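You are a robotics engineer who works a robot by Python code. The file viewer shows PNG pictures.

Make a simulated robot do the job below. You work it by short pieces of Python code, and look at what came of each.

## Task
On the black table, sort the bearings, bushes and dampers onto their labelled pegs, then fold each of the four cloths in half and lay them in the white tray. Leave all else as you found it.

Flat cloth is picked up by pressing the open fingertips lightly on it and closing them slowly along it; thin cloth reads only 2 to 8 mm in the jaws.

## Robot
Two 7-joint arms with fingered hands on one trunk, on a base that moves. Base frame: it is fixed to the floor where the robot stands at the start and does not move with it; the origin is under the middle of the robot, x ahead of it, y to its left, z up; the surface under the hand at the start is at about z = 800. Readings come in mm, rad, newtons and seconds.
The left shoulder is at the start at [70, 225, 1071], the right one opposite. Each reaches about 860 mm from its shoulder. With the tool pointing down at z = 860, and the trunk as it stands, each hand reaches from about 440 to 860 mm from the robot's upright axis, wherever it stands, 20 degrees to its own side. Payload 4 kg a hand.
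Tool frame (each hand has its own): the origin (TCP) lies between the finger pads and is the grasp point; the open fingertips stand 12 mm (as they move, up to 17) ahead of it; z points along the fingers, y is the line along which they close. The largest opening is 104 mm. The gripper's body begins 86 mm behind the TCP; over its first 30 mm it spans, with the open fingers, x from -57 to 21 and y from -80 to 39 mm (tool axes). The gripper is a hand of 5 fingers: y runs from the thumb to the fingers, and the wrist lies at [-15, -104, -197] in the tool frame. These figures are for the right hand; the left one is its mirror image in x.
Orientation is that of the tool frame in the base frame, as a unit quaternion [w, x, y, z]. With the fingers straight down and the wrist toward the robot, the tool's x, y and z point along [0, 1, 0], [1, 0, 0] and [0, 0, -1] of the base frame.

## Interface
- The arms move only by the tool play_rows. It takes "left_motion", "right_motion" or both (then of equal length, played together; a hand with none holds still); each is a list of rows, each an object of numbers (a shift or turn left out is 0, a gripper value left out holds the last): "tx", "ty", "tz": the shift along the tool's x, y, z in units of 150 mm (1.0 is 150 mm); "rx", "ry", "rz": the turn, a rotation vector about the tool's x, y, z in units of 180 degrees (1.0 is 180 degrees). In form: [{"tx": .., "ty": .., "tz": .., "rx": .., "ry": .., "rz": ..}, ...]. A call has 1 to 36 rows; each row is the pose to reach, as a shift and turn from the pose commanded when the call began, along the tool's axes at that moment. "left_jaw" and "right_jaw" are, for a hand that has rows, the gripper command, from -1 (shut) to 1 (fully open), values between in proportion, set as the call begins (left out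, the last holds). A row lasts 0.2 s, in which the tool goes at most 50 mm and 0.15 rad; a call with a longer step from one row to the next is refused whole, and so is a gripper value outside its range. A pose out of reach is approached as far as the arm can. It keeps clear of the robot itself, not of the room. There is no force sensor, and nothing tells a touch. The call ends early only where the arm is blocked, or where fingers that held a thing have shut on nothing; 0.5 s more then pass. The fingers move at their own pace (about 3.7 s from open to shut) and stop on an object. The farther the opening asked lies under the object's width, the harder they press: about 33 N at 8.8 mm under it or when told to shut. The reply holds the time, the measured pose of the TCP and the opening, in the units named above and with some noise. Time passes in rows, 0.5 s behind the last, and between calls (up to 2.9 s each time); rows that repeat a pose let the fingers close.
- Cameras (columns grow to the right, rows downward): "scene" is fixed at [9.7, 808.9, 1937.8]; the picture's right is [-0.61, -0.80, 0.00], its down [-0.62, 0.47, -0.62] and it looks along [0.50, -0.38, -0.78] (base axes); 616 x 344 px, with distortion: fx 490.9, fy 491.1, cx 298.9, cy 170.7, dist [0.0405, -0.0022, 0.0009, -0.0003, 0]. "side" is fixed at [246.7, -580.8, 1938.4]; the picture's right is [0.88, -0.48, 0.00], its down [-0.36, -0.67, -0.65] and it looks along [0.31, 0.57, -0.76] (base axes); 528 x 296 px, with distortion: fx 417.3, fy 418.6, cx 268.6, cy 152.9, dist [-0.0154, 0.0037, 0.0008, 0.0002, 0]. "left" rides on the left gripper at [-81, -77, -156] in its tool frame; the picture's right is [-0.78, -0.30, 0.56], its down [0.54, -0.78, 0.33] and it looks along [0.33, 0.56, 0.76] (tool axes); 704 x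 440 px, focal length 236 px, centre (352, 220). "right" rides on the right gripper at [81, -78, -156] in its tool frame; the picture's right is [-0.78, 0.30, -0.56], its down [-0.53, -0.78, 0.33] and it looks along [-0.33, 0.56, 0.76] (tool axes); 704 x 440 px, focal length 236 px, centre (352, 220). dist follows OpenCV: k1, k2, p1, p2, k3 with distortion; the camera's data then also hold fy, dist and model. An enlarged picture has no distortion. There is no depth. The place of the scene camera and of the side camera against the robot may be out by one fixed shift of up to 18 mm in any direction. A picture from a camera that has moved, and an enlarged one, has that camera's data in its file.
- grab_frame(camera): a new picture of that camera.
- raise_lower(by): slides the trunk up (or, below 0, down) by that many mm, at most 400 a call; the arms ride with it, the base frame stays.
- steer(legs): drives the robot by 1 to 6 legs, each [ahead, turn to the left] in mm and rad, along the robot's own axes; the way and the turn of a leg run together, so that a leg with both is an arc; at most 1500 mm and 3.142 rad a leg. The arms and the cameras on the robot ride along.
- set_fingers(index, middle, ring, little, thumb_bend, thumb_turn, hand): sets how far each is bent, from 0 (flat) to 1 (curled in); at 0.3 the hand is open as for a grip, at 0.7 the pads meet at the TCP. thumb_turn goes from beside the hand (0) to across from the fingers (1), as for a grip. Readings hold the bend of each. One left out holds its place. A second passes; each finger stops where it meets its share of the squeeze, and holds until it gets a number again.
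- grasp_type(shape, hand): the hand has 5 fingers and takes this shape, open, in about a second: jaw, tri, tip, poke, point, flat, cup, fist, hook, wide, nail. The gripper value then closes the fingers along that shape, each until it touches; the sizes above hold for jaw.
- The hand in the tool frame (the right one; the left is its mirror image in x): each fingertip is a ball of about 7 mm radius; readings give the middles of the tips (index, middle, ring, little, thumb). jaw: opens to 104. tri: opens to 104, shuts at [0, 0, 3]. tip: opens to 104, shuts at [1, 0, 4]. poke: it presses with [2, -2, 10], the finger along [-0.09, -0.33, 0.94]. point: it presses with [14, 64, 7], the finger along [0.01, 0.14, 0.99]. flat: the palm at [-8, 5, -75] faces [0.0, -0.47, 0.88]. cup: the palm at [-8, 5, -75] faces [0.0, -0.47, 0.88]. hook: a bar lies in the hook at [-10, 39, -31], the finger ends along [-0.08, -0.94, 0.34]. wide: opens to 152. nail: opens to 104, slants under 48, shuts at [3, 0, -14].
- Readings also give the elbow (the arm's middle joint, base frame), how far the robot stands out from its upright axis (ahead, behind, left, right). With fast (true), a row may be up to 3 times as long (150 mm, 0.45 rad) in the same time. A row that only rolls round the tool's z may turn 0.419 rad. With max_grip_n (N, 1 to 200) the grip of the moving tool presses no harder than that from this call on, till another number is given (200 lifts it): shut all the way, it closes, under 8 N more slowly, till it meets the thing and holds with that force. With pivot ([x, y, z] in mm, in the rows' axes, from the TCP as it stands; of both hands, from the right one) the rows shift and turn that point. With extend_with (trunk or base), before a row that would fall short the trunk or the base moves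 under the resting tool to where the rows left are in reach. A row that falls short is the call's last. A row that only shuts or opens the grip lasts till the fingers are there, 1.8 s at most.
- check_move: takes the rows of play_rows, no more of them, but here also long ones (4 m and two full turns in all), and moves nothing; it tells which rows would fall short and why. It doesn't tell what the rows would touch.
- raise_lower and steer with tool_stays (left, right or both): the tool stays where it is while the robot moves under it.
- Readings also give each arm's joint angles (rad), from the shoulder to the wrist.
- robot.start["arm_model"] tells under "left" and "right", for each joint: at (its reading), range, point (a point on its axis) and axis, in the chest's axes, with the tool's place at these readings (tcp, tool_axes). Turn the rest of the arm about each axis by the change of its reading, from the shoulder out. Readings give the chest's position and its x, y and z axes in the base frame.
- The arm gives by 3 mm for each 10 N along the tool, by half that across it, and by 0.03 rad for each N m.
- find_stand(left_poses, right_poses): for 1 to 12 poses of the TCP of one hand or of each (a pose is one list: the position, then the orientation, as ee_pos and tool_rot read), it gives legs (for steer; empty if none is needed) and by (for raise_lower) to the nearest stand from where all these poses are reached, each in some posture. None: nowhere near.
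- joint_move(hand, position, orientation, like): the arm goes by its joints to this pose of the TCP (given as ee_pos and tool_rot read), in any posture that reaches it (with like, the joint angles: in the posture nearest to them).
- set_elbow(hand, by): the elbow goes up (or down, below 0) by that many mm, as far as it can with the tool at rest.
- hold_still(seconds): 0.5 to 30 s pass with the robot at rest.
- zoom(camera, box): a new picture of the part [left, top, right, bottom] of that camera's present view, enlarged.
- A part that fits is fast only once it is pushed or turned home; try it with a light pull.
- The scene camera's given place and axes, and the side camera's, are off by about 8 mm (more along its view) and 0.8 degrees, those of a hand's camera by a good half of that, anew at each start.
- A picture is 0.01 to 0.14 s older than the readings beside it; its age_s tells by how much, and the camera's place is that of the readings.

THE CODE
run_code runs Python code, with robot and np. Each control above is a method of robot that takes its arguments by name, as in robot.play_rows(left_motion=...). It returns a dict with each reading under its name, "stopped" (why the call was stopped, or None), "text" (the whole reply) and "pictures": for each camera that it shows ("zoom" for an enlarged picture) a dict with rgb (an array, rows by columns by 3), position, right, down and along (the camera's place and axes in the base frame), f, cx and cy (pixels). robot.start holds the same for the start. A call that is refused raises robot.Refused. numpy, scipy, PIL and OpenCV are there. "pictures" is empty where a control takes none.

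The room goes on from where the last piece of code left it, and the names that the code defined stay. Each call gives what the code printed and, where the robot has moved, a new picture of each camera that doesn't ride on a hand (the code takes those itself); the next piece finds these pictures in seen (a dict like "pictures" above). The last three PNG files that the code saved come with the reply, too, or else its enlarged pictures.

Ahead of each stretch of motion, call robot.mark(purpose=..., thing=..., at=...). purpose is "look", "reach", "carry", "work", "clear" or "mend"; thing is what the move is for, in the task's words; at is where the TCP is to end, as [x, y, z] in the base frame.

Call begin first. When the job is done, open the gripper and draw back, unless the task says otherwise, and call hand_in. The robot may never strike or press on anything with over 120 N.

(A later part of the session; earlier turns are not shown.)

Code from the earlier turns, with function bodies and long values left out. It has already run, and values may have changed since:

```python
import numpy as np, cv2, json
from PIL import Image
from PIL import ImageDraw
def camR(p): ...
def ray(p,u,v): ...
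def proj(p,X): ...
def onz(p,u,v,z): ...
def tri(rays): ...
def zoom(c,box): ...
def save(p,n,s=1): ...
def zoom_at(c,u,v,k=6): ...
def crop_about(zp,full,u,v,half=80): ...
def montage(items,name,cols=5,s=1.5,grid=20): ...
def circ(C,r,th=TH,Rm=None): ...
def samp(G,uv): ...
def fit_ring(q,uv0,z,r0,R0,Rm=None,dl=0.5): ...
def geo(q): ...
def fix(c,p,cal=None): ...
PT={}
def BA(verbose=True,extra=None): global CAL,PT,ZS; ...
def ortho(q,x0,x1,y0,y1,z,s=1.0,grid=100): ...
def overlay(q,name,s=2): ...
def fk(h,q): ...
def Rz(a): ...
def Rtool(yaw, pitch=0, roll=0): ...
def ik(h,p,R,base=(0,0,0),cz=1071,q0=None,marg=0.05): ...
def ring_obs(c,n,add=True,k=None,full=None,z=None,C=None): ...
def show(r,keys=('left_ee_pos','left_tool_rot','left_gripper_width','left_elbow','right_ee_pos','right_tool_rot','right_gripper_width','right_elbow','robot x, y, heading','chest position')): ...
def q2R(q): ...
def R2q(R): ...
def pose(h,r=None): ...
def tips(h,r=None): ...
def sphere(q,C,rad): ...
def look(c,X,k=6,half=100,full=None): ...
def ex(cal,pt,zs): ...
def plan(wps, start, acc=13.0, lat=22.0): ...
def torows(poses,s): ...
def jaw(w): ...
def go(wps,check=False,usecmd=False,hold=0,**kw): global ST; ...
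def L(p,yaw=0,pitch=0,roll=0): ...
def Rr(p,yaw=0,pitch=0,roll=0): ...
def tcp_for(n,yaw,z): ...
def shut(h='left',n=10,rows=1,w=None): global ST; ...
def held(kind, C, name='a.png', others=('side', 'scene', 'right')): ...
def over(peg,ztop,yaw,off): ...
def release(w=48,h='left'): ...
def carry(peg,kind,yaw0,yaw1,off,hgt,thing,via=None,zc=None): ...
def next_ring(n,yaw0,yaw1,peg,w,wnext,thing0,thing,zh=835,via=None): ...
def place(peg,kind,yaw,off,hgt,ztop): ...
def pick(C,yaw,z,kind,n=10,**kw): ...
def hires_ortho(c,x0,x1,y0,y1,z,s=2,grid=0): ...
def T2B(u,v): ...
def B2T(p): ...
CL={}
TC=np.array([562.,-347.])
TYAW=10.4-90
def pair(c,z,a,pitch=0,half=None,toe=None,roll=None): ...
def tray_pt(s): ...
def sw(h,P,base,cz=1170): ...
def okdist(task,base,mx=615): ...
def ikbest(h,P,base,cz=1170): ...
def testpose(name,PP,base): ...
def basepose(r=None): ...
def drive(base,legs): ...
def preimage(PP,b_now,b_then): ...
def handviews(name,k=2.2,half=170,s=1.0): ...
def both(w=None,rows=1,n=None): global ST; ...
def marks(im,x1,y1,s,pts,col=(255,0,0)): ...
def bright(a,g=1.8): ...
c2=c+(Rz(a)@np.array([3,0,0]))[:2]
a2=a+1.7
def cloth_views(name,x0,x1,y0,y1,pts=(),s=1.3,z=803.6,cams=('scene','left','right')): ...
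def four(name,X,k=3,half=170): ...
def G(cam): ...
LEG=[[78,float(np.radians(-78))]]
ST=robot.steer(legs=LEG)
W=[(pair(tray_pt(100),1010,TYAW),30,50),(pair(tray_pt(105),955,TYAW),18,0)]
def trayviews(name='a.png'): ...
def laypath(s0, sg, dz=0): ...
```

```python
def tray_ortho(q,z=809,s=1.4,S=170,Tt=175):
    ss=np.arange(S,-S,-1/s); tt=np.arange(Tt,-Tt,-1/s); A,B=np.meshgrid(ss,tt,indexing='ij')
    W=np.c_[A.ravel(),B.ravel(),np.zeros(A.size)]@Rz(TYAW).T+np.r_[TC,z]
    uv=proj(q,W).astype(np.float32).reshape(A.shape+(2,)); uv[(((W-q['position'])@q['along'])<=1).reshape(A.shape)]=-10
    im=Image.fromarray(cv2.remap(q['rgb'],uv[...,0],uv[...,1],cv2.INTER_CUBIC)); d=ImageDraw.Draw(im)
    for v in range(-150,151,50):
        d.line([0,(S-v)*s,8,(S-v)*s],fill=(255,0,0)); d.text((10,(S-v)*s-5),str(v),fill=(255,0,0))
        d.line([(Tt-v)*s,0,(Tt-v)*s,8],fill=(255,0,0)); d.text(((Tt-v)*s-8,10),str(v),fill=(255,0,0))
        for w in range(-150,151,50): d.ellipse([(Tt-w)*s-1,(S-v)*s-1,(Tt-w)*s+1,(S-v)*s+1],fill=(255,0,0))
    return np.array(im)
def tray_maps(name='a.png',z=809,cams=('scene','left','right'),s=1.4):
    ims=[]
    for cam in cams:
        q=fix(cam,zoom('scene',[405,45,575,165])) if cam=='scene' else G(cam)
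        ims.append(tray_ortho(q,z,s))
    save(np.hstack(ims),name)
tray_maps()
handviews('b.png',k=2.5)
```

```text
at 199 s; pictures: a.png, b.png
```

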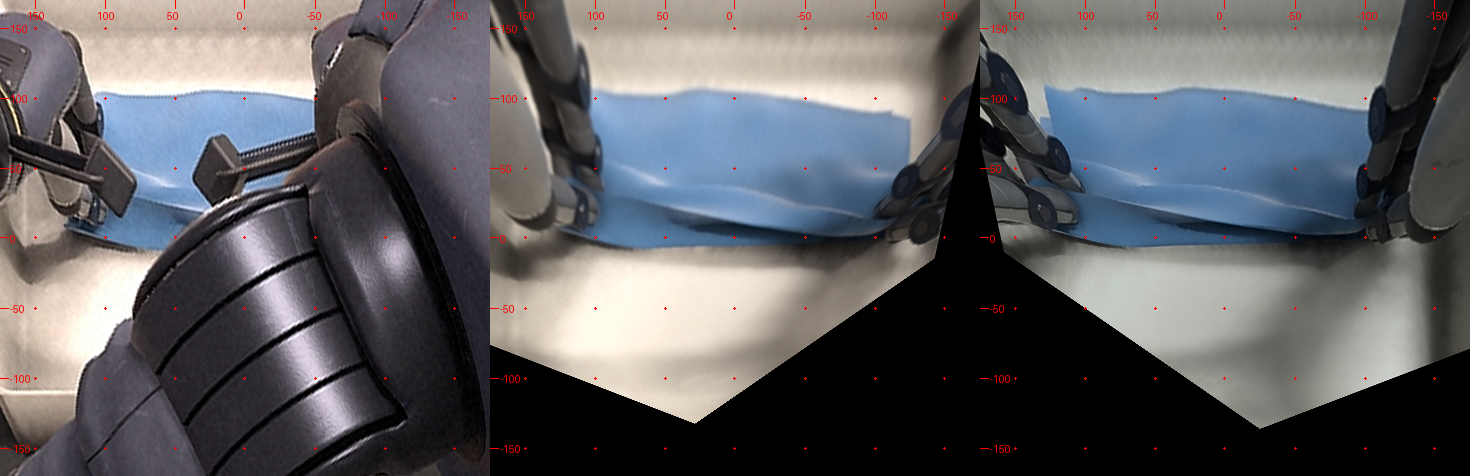

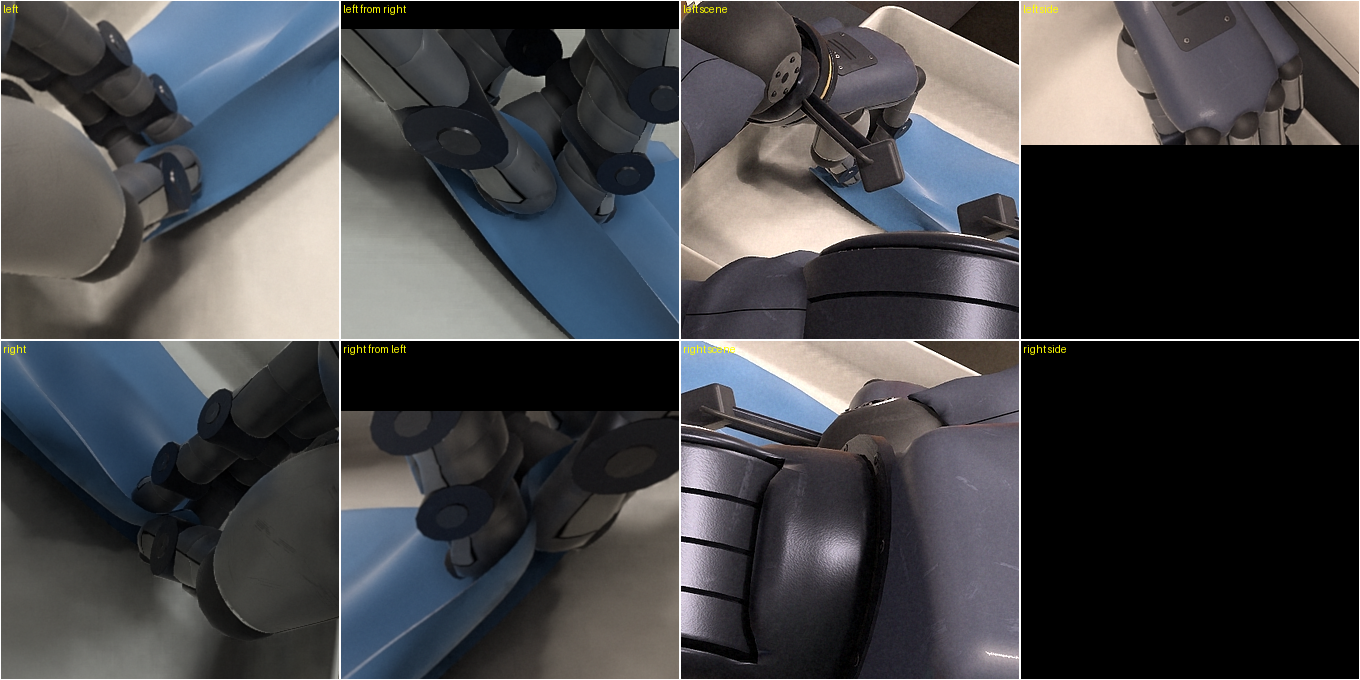

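```python
robot.mark(purpose='clear',thing='blue cloth',at=[555,-310,900])
r=both(30,rows=2)
handviews('b.png',k=2.5)
r=go([(pair(tray_pt(-26),827,TYAW,15),9,12),(pair(tray_pt(-45),880,TYAW,8),20,0)])
tray_maps()
save(robot.grab_frame(camera='left')['pictures']['left'],'c.png',1.2)
```

```text
t 200.4 None [(30.7, [662.3, -334.8, 826.8]), (28.2, [464.5, -370.0, 827.0])]
left 7 rows t 202.4 at [ 652.4 -284.6  880.2] err [0.2 0.1 0.2] rot [-0.29  0.05 -0.25] w 30.7 elbow [634.0, 150.0, 1002.0]
right 7 rows t 202.4 at [ 455.7 -321.1  879.6] err [ 0.2 -0.3 -0.4] rot [-0.28  0.06 -0.08] w 28.2 elbow [234.0, -462.0, 1116.0]
at 202 s; pictures: scene, side, b.png, a.png, c.png
```

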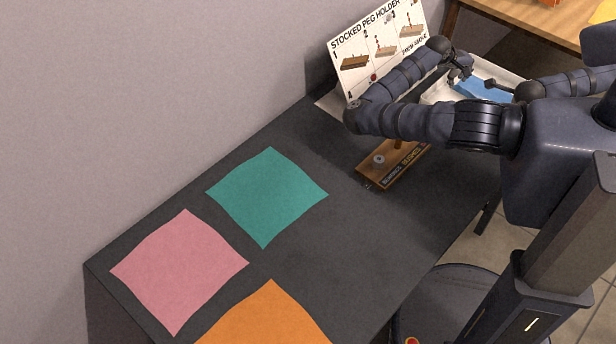

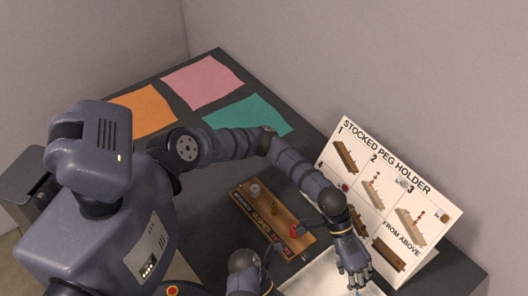

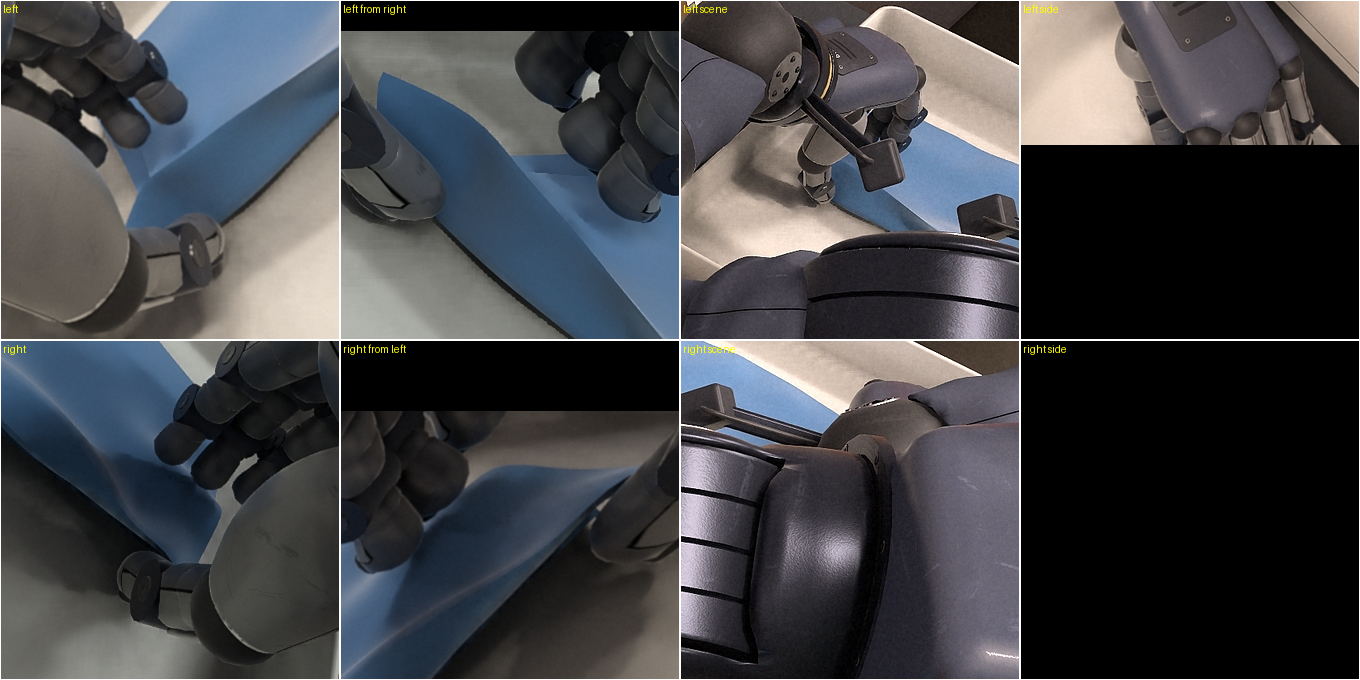

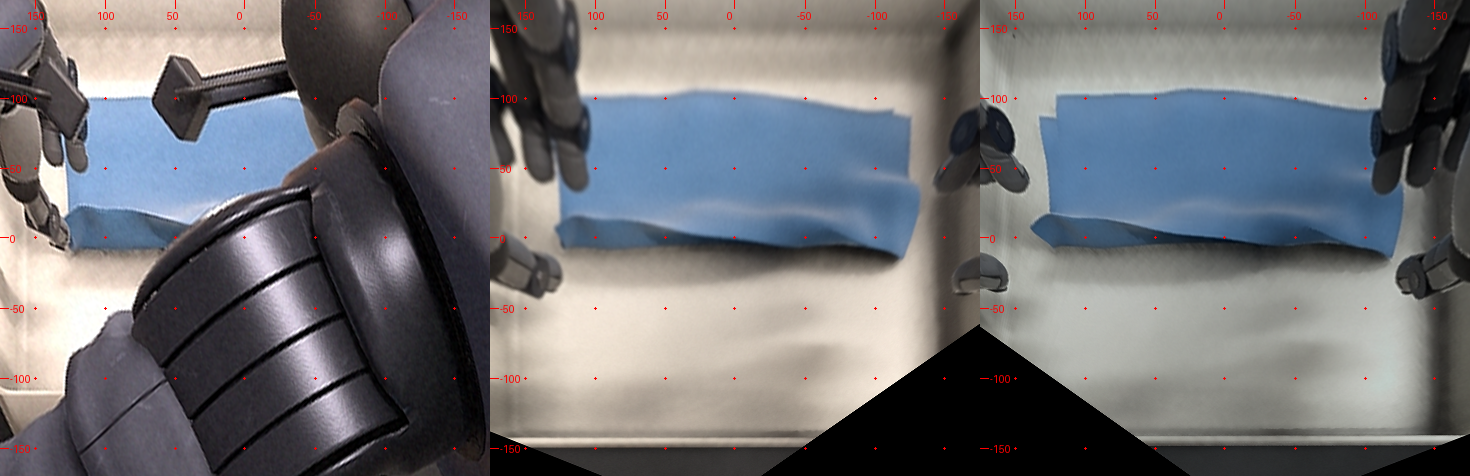

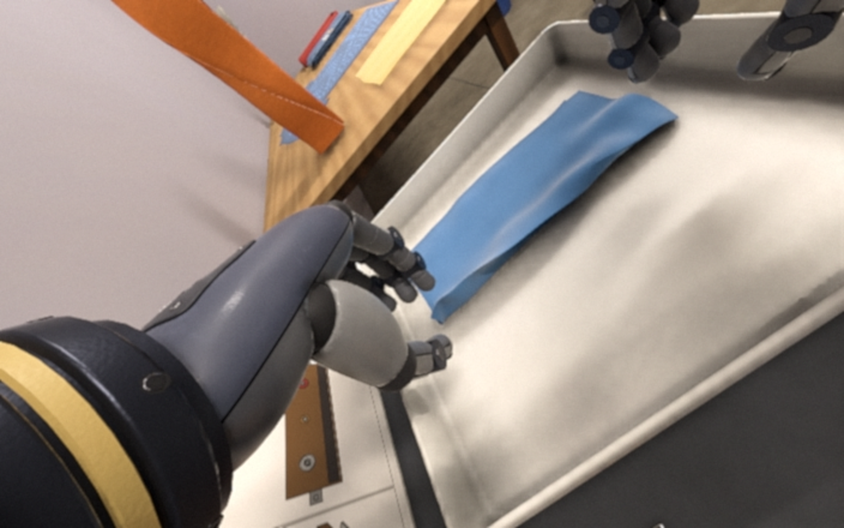

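```python
def TB(s,t,z): return Rz(TYAW)@np.array([s,t,0.])+np.r_[TC,z]
def BT(X): return Rz(-TYAW)@(np.array(X)-np.r_[TC,0])
QS={}
its=[]
for nm,X in(('L',TB(15,115,815)),('M',TB(10,0,815)),('R',TB(10,-110,815))):
    for cam in('left','right'):
        q=look(cam,X,k=3,half=170); QS[nm,cam]=q; its.append((nm+' '+cam,q))
q=look('scene',TB(15,115,815),half=170); QS['L','scene']=q
its=[its[0],its[2],its[4],('scene',q),its[1],its[3],its[5]]
montage(its,'a.png',cols=4,s=1.05)
```

```text
at 202 s; pictures: a.png
```

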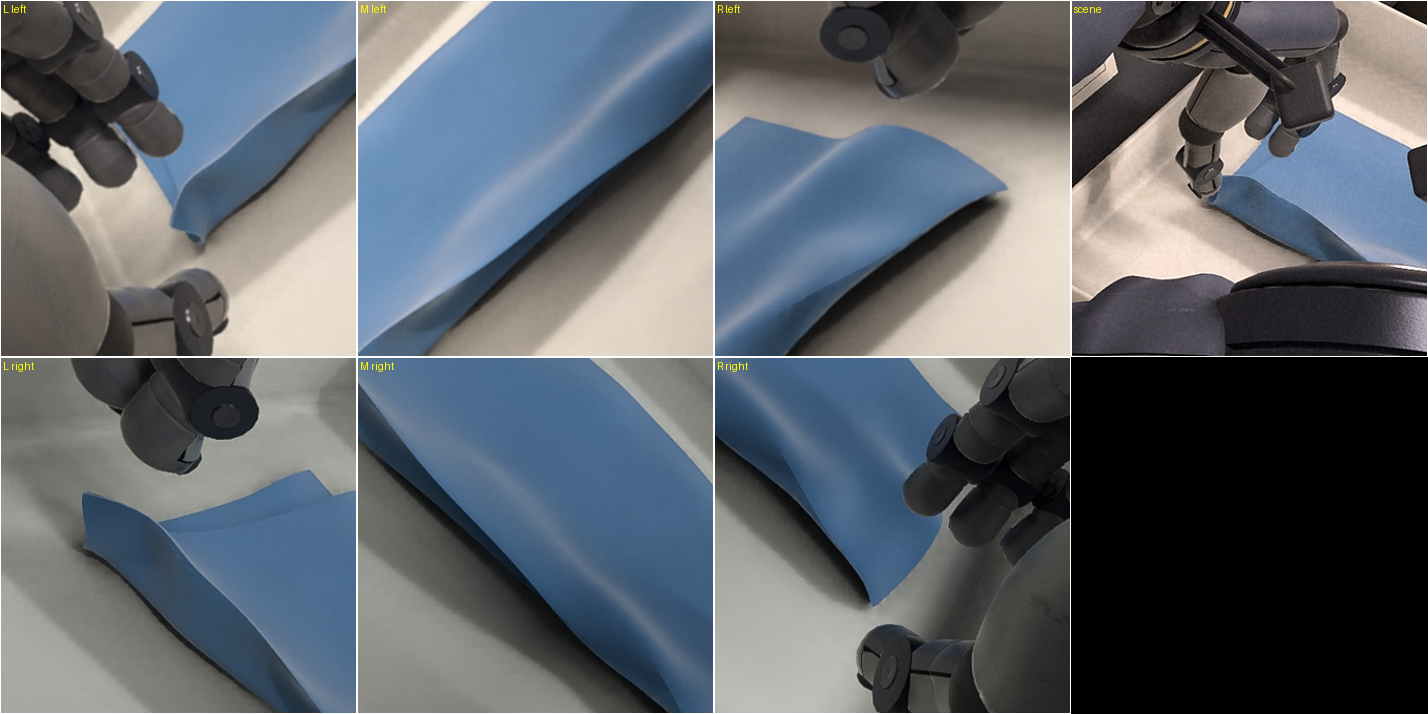

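```python
def tr2(k1,u1,k2,u2,s=1.05):
    X,e=tri([ray(fix(k1[1],QS[k1]),*(np.array(u1)/s)),ray(fix(k2[1],QS[k2]),*(np.array(u2)/s))]); print(BT(X).round(1),np.round(e,1))
tr2(('L','left'),(172,228),('L','right'),(83,135))
tr2(('L','left'),(203,244),('L','right'),(85,191))
tr2(('R','left'),(293,188),('R','right'),(160,249))
tr2(('L','left'),(117,123),('L','right'),(310,113))
q1=look('left',TB(90,-113,809),k=3,half=60)
# dense stereo by plane sweep along the outline of the cloth
gl,gr=G('left'),G('right')
ims=[np.hstack([tray_ortho(gl,z,1.2,130,160)[:200],tray_ortho(gr,z,1.2,130,160)[:200]]) for z in(807,815,823,831)]
save(np.vstack(ims),'a.png',1.3)
```

```text
[-11.8 119.8 832. ] [0.8 0.8]
[ -8.5 122.  809.1] [0.9 0.9]
[ -14.7 -119.6  808.7] [0.7 0.7]
[ 77.  129.6 808.8] [7.2 7.2]
at 202 s; pictures: a.png
```

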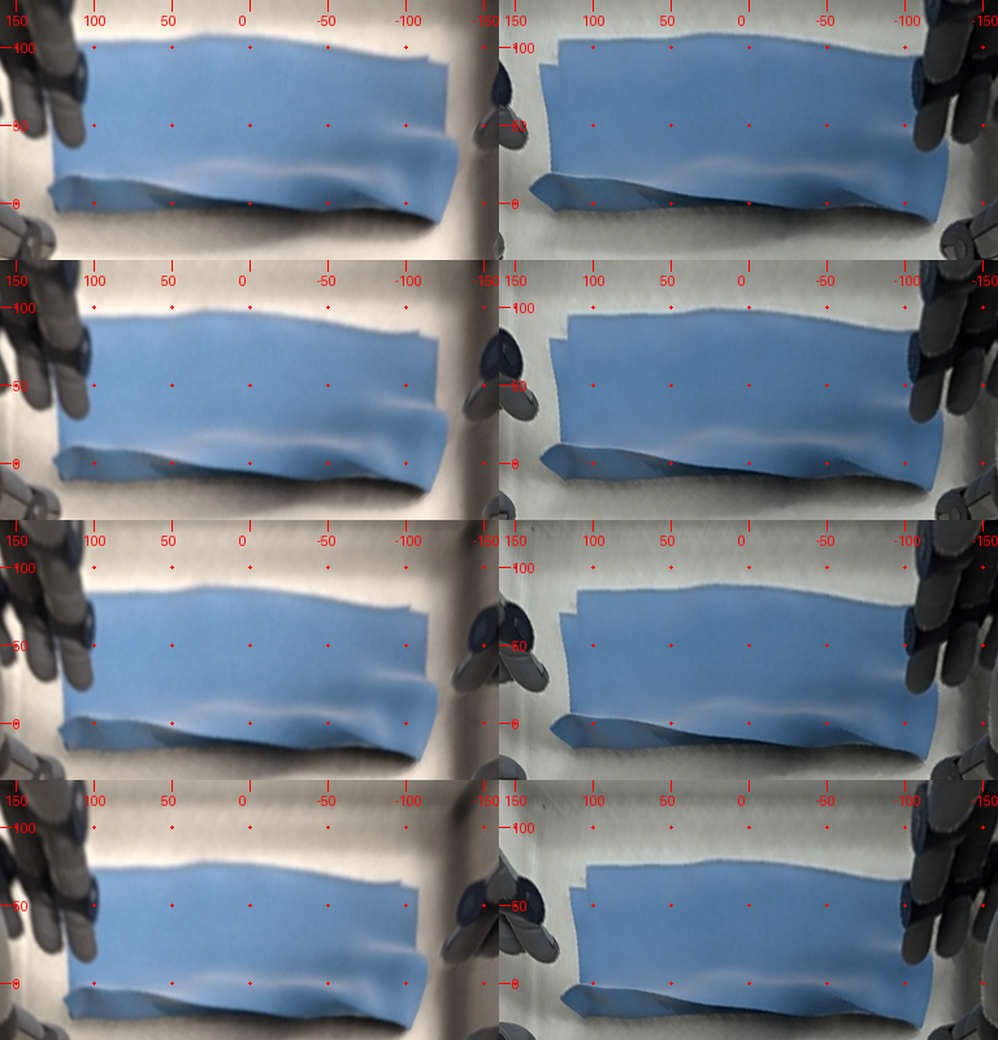

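```python
robot.mark(purpose='work',thing='blue cloth',at=[552,-294,823])
W=[(pair(tray_pt(2),845,TYAW,2,half=96),22,14),(pair(tray_pt(-2),823,TYAW,0,half=96),10,6),(pair(tray_pt(-52),822,TYAW,0,half=96),10,8),(pair(tray_pt(-56),885,TYAW,0,half=98),22,0)]
r=go(W)
tray_maps()
save(robot.grab_frame(camera='left')['pictures']['left'],'b.png',1.2)
save(robot.grab_frame(camera='right')['pictures']['right'],'c.png',1.2)
```

```text
left 14 rows t 205.6 at [ 648.6 -273.8  885. ] err [0.3 0.4 0. ] rot [0.23 0.11 0.22] w 30.7 elbow [642.0, 131.0, 1010.0]
right 14 rows t 205.6 at [ 455.4 -309.9  885.1] err [-0.1 -0.3  0.1] rot [-0.25  0.07 -0.03] w 28.2 elbow [224.0, -470.0, 1117.0]
at 206 s; pictures: scene, side, a.png, b.png, c.png
```

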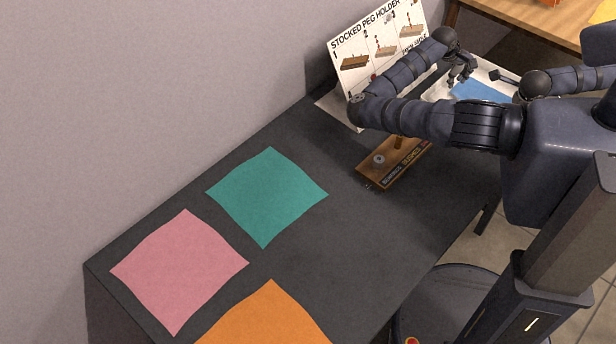

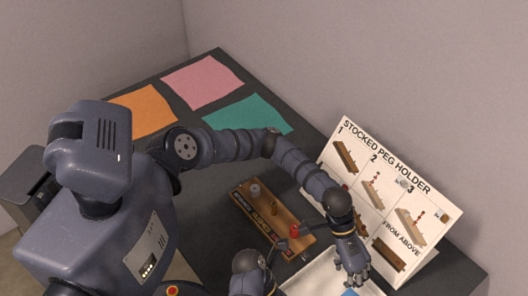

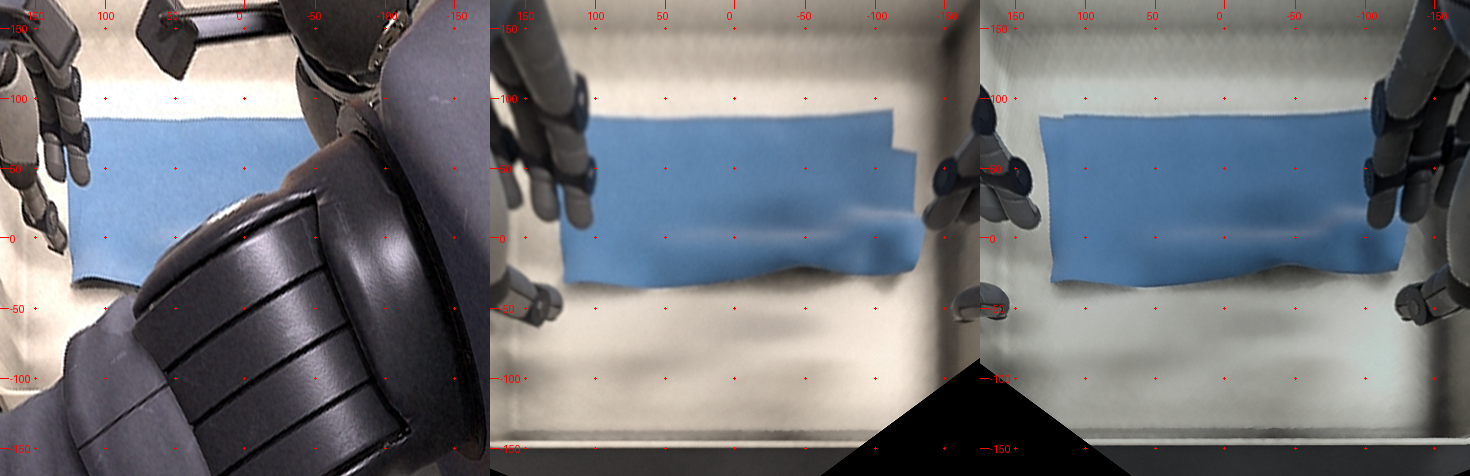

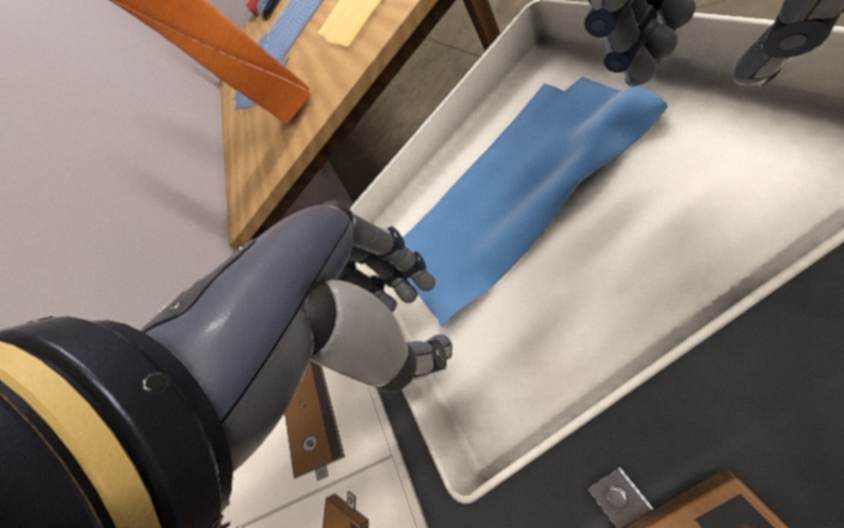

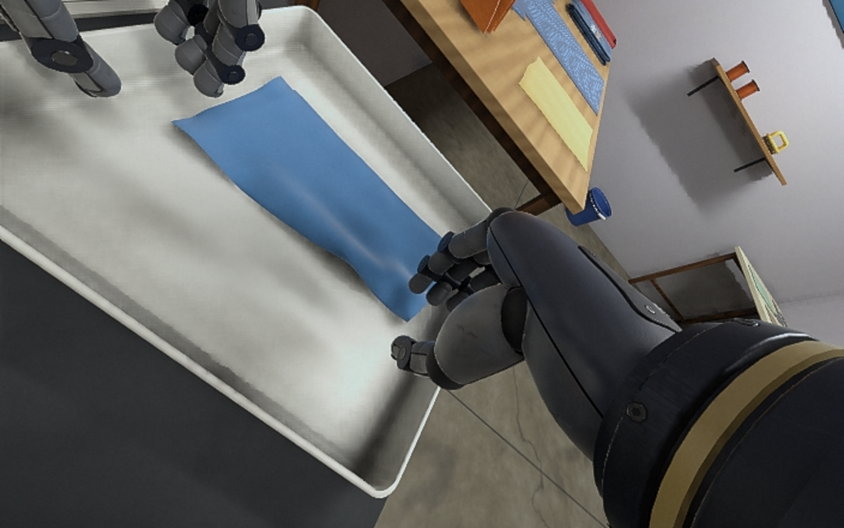

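```python
its=[]
for cam,k in(('left',3.2),('right',3.2)):
    q=look(cam,TB(25,-112,815),k=k,half=220); QS['R',cam]=q; its.append((cam,q))
montage(its,'a.png',cols=2,s=1.6)
```

```text
at 206 s; pictures: a.png
```

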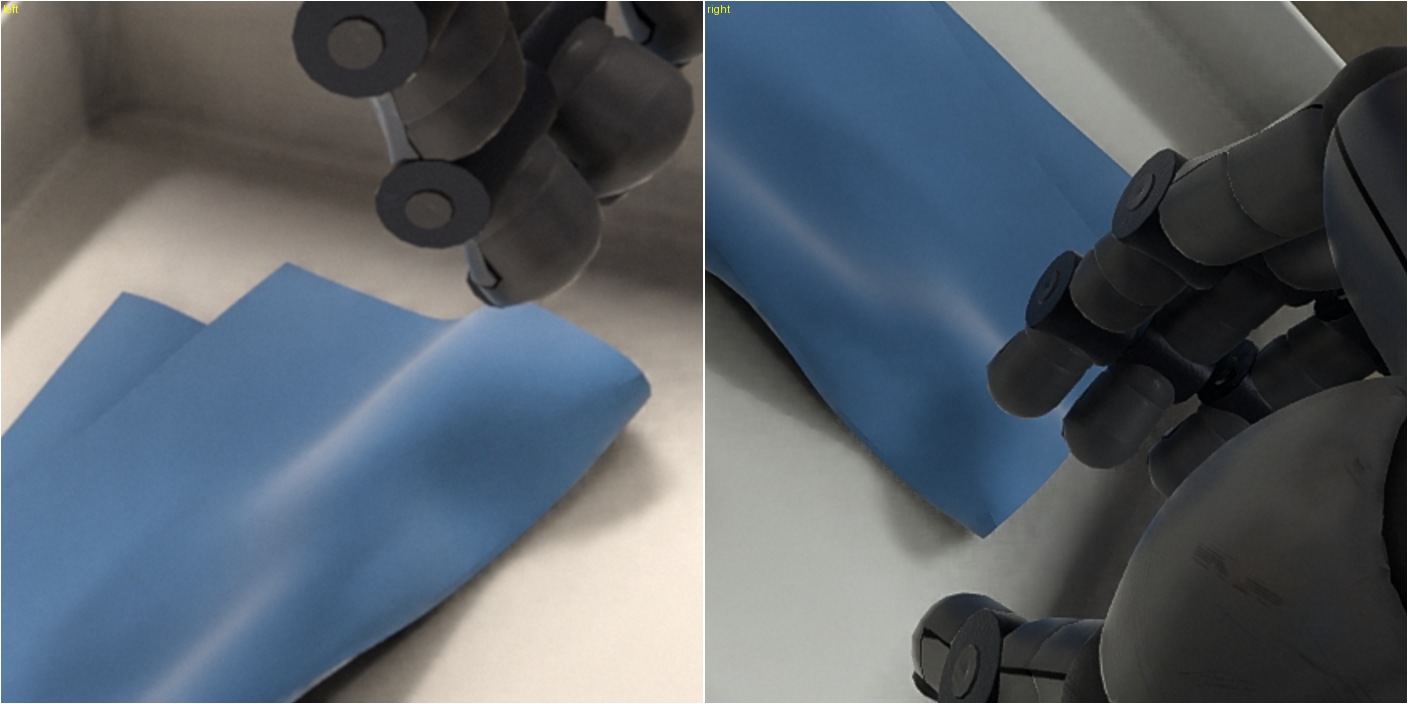

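```python
tr2(('R','left'),(650,390),('R','right'),(280,538),1.6)
tr2(('R','left'),(643,372),('R','right'),(294,525),1.6)
ql=fix('left',QS['R','left'])
for uv in[(287,263),(370,298),(445,319),(490,306),(530,303),(590,337),(643,372),(650,392)]:
    o,d=ray(ql,*(np.array(uv)/1.6)); oo=BT(o); dd=Rz(-TYAW)@d
    print(uv,[(oo+dd*(t-oo[1])/dd[1]).round(0) for t in(-120,-127)])
print('lower corner',BT(onz(ql,123/1.6,292/1.6,807)).round(1),'top corner',BT(onz(ql,287/1.6,263/1.6,809)).round(1))
```

```text
[ -27.4 -120.8  816.8] [0.4 0.4]
[ -25.9 -120.2  821.5] [0.9 0.9]
(287, 263) [array([  48., -120.,  822.]), array([  57., -127.,  812.])]
(370, 298) [array([  28., -120.,  819.]), array([  36., -127.,  810.])]
(445, 319) [array([  11., -120.,  820.]), array([  18., -127.,  810.])]
(490, 306) [array([   2., -120.,  826.]), array([   8., -127.,  817.])]
(530, 303) [array([  -6., -120.,  829.]), array([   0., -127.,  820.])]
(590, 337) [array([ -17., -120.,  825.]), array([ -11., -127.,  816.])]
(643, 372) [array([ -27., -120.,  821.]), array([ -21., -127.,  812.])]
(650, 392) [array([ -28., -120.,  817.]), array([ -23., -127.,  808.])]
lower corner [  93.3 -113.5  807. ] top corner [  59.9 -129.4  809. ]
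at 206 s; pictures: none, as the robot has not moved
```

```python
def one(h,s,t,z,pt=0):
    sg=1 if h=='left' else -1
    return {h:(TB(s,t,z),pair(TC,z,TYAW,pt)[h][1])}
robot.mark(purpose='mend',thing='blue cloth',at=[float(v) for v in TB(12,-100,818).round()])
hl={'left':pose('left')}
r=go([({**hl,**one('right',-22,-108,838,-3)},6,0)],left_jaw=1.0,right_jaw=1.0,hold=2)
print(r['right_fingertips'])
r=go([(one('right',-22,-108,821.3,-3),6,0)])
print([BT(t).round(1) for t in tips('right')])
q=look('left',TB(25,-112,815),k=2.5,half=220); q2=look('right',TB(25,-112,815),k=2.5,half=220); montage([('l',q),('r',q2)],'a.png',cols=2,s=1.4)
```

```text
left 12 rows t 208.1 at [ 648.4 -273.9  884.6] err [-0.2 -0.1 -0.4] rot [-0.    0.   -0.11] w 96.4 elbow [642.0, 131.0, 1010.0]
right 12 rows t 208.1 at [ 452.1 -344.2  838.3] err [0.3 0.7 0.3] rot [-0.   -0.08  0.11] w 98.3 elbow [192.0, -488.0, 1095.0]
[[6.0, 59.0, 3.7], [-11.3, 59.4, 3.7], [-26.3, 59.5, 0.4], [-42.9, 57.1, -18.4], [0.3, -58.6, 2.0]]
right 3 rows t 209.3 at [ 451.7 -345.   820.9] err [-0.1 -0.1 -0.4] rot [-0.14  0.02 -0.03] w 98.0 elbow [192.0, -486.0, 1087.0]
[array([ 34.3, -90. , 814.4]), array([  38.3, -106.9,  814.2]), array([  41.7, -121.5,  817.3]), array([  43.7, -138.2,  836.1]), array([ -79.3, -120. ,  821.8])]
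at 212 s; pictures: scene, side, a.png
```

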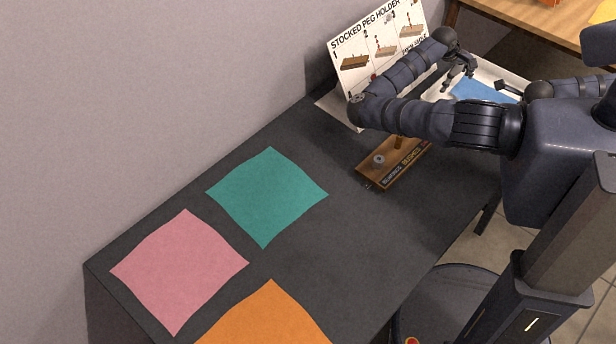

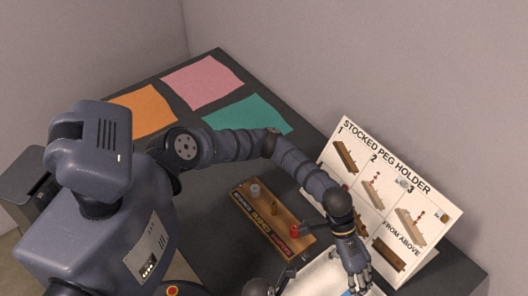

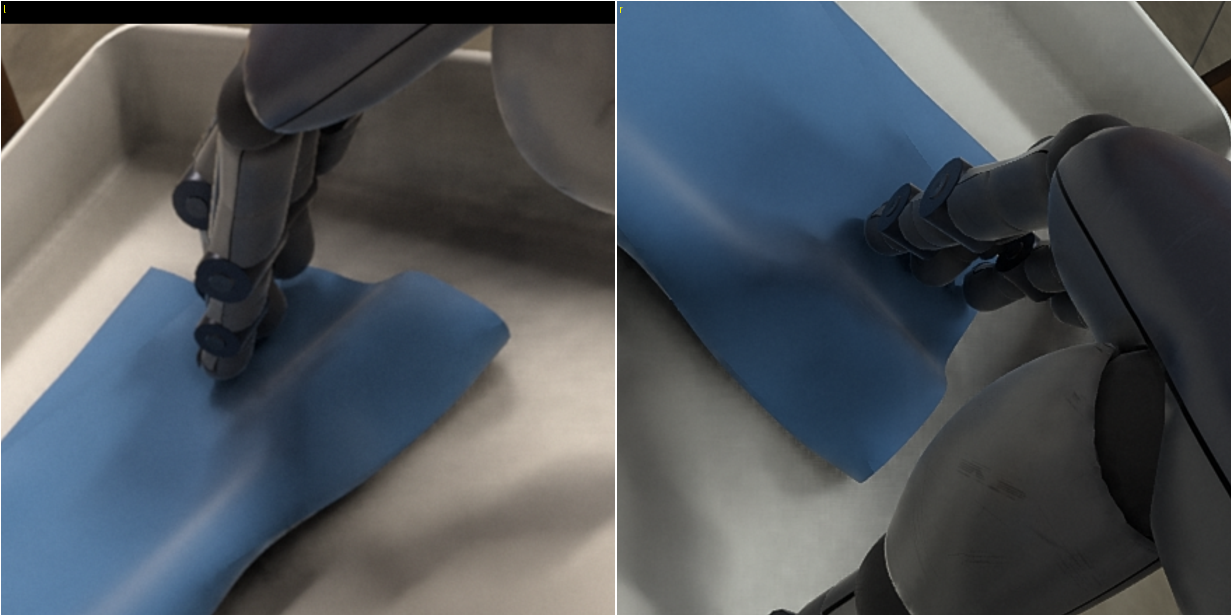

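```python
r=go([(one('right',-20,-107.5,820.3,-3),3,1),(one('right',10,-101,820.3,-3),5,0)])
print([BT(t).round(1) for t in tips('right')])
q=look('left',TB(25,-112,815),k=2.5,half=220); q2=look('right',TB(25,-112,815),k=2.5,half=220); montage([('l',q),('r',q2)],'b.png',cols=2,s=1.4)
tray_maps()
```

```text
right 7 rows t 215.4 at [ 464.2 -374.   821. ] err [-0.3  1.1  0.7] rot [ 0.13 -0.16 -0.03] w 98.9 elbow [183.9, -492.0, 1095.0]
[array([ 65.1, -82.9, 814.3]), array([ 69.1, -99.8, 814. ]), array([  72.4, -114.4,  817.1]), array([  74.6, -131.2,  835.8]), array([ -48.5, -112.9,  822.1])]
at 219 s; pictures: scene, side, b.png, a.png
```

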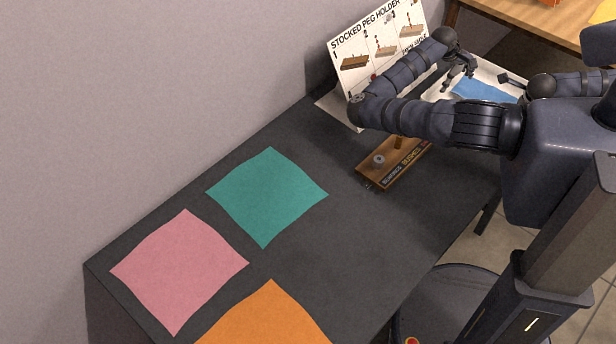

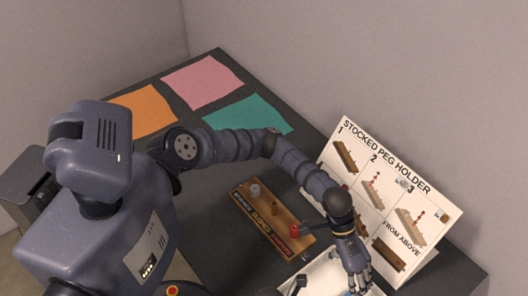

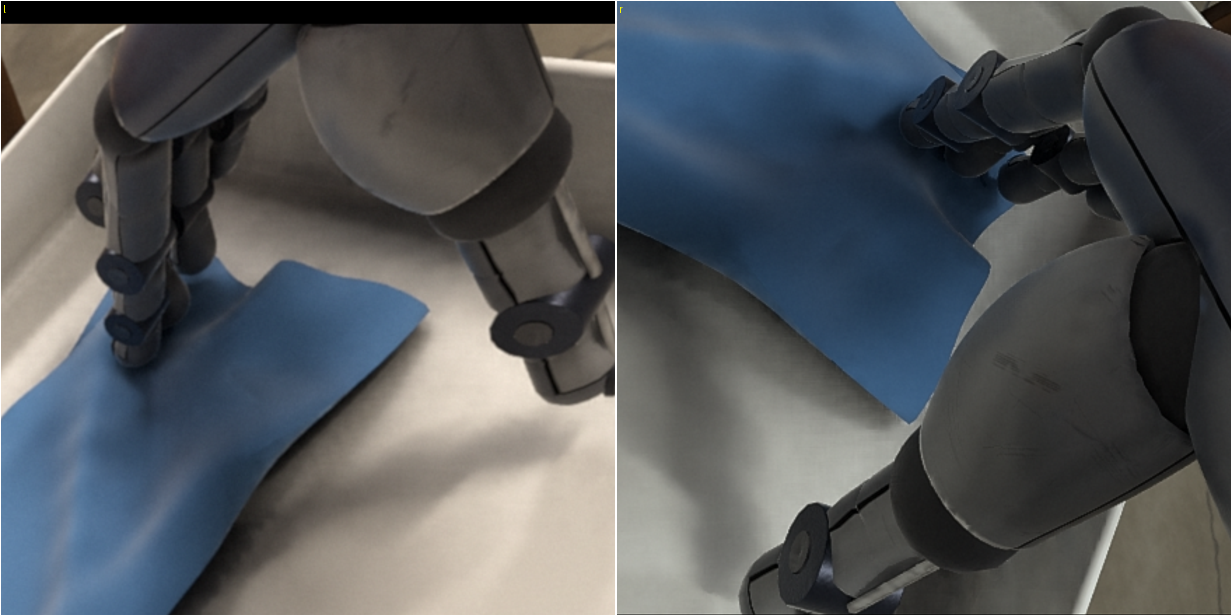

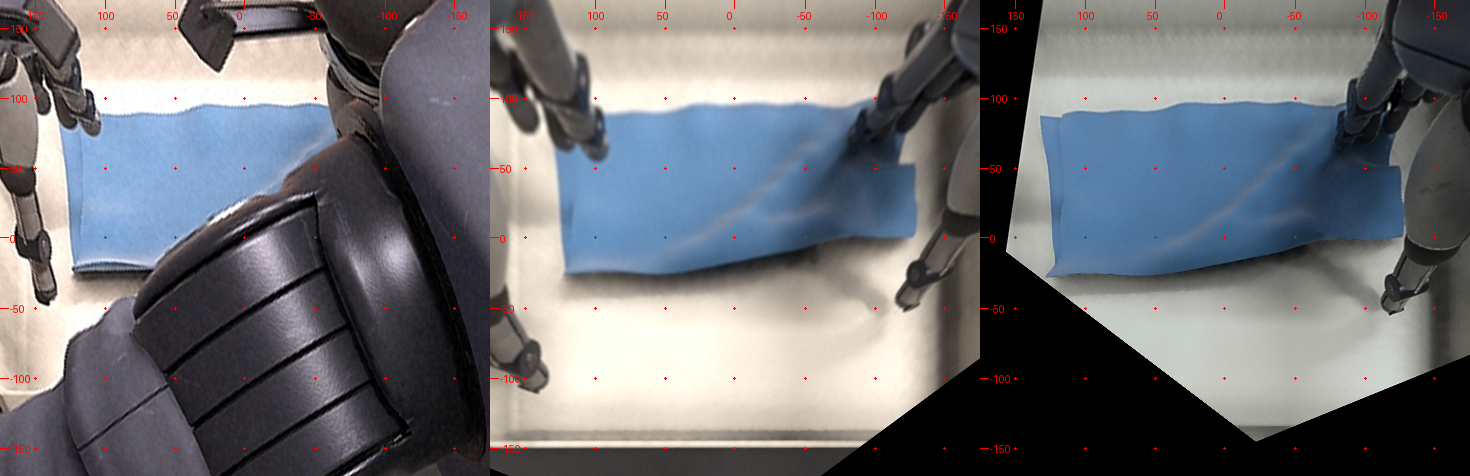

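```python
robot.mark(purpose='look',thing='blue cloth',at=[float(v) for v in TB(60,-250,900).round()])
W=[(one('right',10,-101,885,-3),22,20),(one('right',60,-260,900,0),35,0)]
go(W,check=True)
r=go(W)
its=[]
for cam,k in(('left',3),('right',2.2)):
    q=look(cam,TB(45,-115,812),k=k,half=220); QS['R',cam]=q; its.append((cam,q))
montage(its,'b.png',cols=2,s=1.6)
tray_maps()
```

```text
10 rows: every row is in reach
right fingertips at the last pose, as now bent (base frame): [[345.0, -506.0, 896.0], [330.0, -514.0, 895.0], [315.0, -520.0, 899.0], [299.0, -523.0, 918.0], [295.0, -400.0, 898.0]]
right 10 rows t 222.8 at [ 317.5 -453.9  899.5] err [ 0.4 -1.  -0.5] rot [ 0.56  0.11 -0.03] w 98.3 elbow [15.0, -544.0, 1148.0]
at 227 s; pictures: scene, side, b.png, a.png
```

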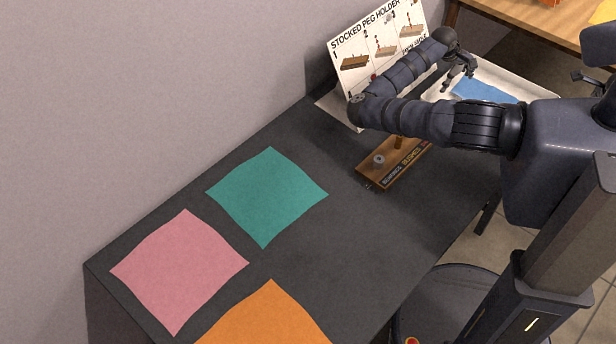

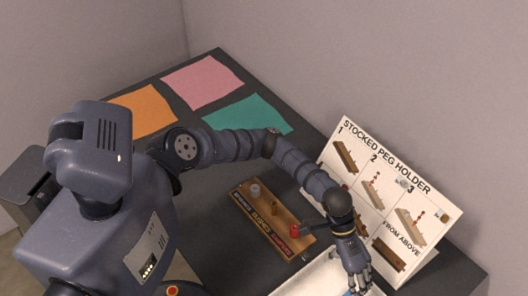

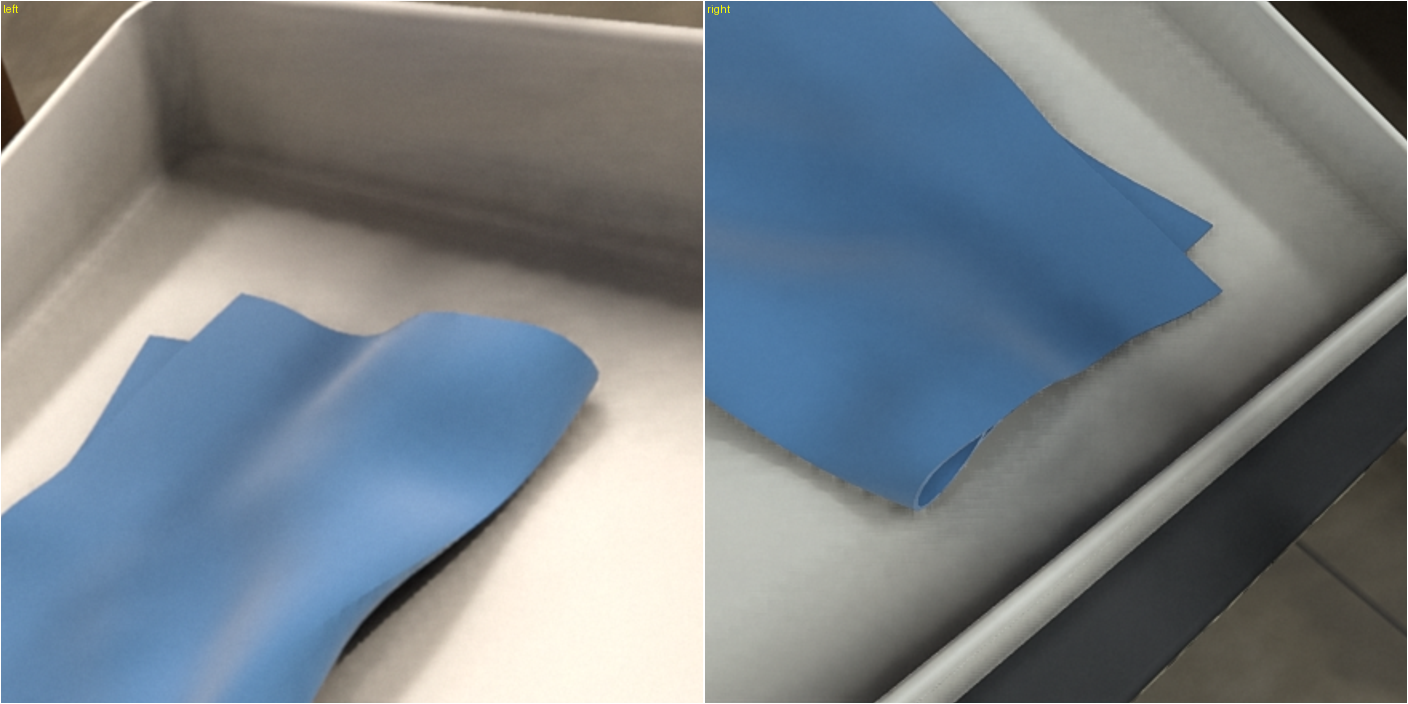

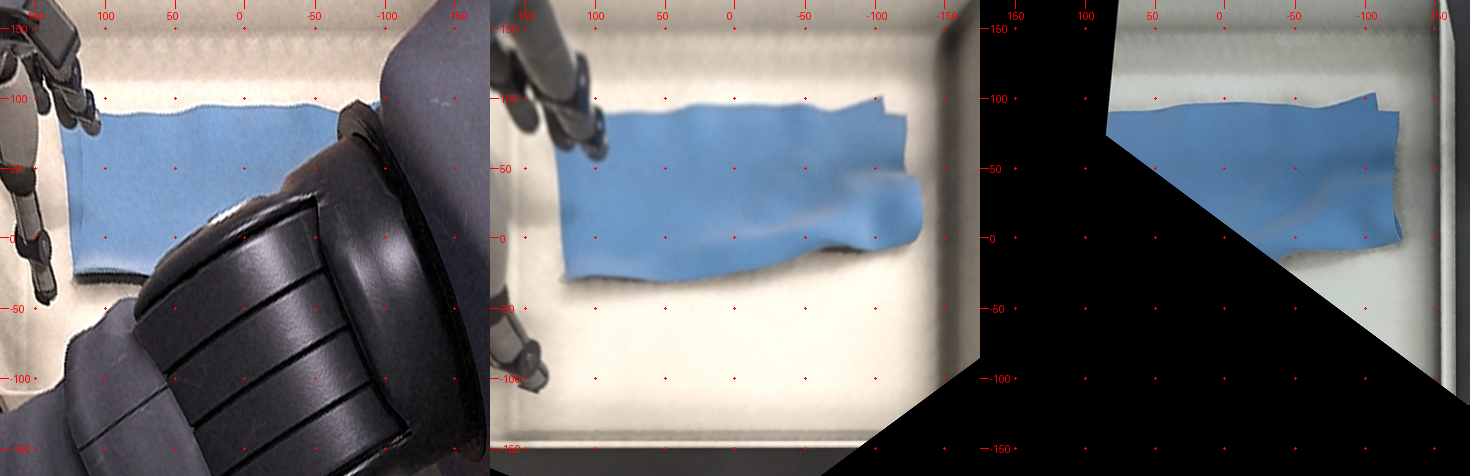

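```python
HALF=97.
def relpair(base,rad,bear,z,ang):
    c=np.array(base[:2])+(Rz(base[2]+bear)@np.array([rad,0,0]))[:2]; return pair(c,z,base[2]+ang)
b0=basepose(); HD=22.5; LEG=[[0,float(np.radians(HD-b0[2]))]]; bg=drive(b0,LEG); print(b0,bg)
c,a=CL['g']
testpose('green',pair(c,811,a),bg)
CP=relpair(b0,490,12,965,-18)
pl,Rl=pose('left')
W=[({'left':(pl+[0,0,50],Rl),**one('right',40,-230,935)},30,30),(CP,35,0)]
go(W+[(preimage(pair(c,860,a),b0,bg),40,0),(preimage(pair(c,810,a),b0,bg),40,0),(preimage(pair(c,960,a),b0,bg),40,0)],check=True)
```

```text
[140.9        -10.8        -47.69509365] [140.9 -10.8  22.5]
green left [ 1.15  0.64 -1.28  0.97  1.42 -0.78 -0.24] err 0.0 marg 0.93 elbow [ 286.  488. 1063.]
green right [ 1.23 -0.08 -1.53  0.93  0.63 -1.16  1.26] err 0.0 marg 0.32 elbow [ 558.  -30. 1060.]
27 rows: every row is in reach
left fingertips at the last pose, as now bent (base frame): [[827.0, -409.0, 958.0], [844.0, -406.0, 957.0], [860.0, -403.0, 961.0], [874.0, -395.0, 979.0], [801.0, -295.0, 959.0]]
right fingertips at the last pose, as now bent (base frame): [[687.0, -482.0, 956.0], [674.0, -493.0, 955.0], [662.0, -504.0, 959.0], [648.0, -511.0, 978.0], [608.0, -394.0, 957.0]]
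at 229 s; pictures: scene, side
```

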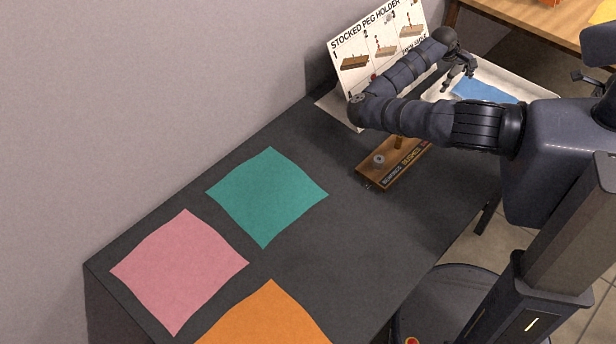

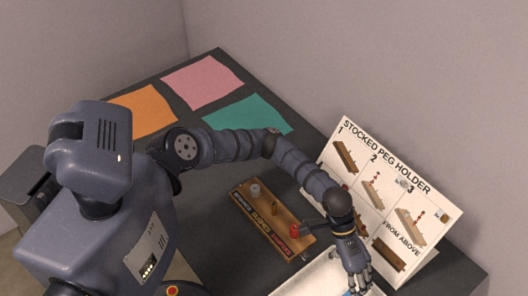

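```python
robot.mark(purpose='reach',thing='green cloth',at=[703,414,812])
r=go(W,left_jaw=jaw(72),right_jaw=jaw(72))
ST=robot.steer(legs=LEG); show(ST)
r=go([(pair(c,885,a),40,50),(pair(c,826,a),20,0),(pair(c,810.8,a),6,0)])
print(tips('left')[[0,1,2,4]].round(1),tips('right')[[0,1,2,4]].round(1))
GP=[PT['g'+k] for k in('FL','FR','NL','NR')]
cloth_views('a.png',525,885,235,595,GP)
save(tray_ortho(fix('scene',zoom('scene',[405,45,575,165])),809,2),'b.png')
```

```text
left 8 rows t 232.0 at [ 627.  -256.9  964.8] err [-0.2 -0.1 -0.2] rot [-0.22 -0.14  0.1 ] w 72.8 elbow [654.0, 130.0, 1034.0]
right 8 rows t 232.0 at [ 450.6 -336.3  964.2] err [ 0.2  0.3 -0.8] rot [-0.14  0.07 -0.05] w 71.0 elbow [183.0, -502.0, 1178.0]
t 235.6 stopped None {'left_ee_pos': [534.9, 365.3, 964.9], 'left_tool_rot': [0.001, 0.75, 0.661, 0.002], 'left_gripper_width': 72.8, 'left_elbow': [180.0, 520.0, 1034.0], 'right_ee_pos': [551.0, 172.6, 964.1], 'right_tool_rot': [0.002, 0.596, 0.803, 0.0], 'right_gripper_width': 71.0, 'right_elbow': [618.0, -135.0, 1177.0], 'robot x, y, heading': [143.1, -9.8, 0.392], 'chest position': [141.0, -10.5, 1167.6]}
left 13 rows t 238.7 at [691.8 509.7 813.2] err [ 0.4 -0.8  2.4] rot [ 0.08 -0.08 -0.15] w 72.8 elbow [288.0, 460.0, 1009.0]
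right 13 rows t 238.7 at [716.1 317.7 812.7] err [ 0.4 -0.3  1.9] rot [ 0.05 -0.32 -0.24] w 71.0 elbow [564.0, -29.0, 1072.0]
[[734.3 500.  808.3]
 [735.2 516.6 810.3]
 [737.9 534.3 813.9]
 [647.9 513.9 809.5]] [[755.2 337.4 808.6]
 [761.6 321.2 810.2]
 [766.5 306.6 813. ]
 [674.9 303.4 809.8]]
at 239 s; pictures: scene, side, a.png, b.png
```

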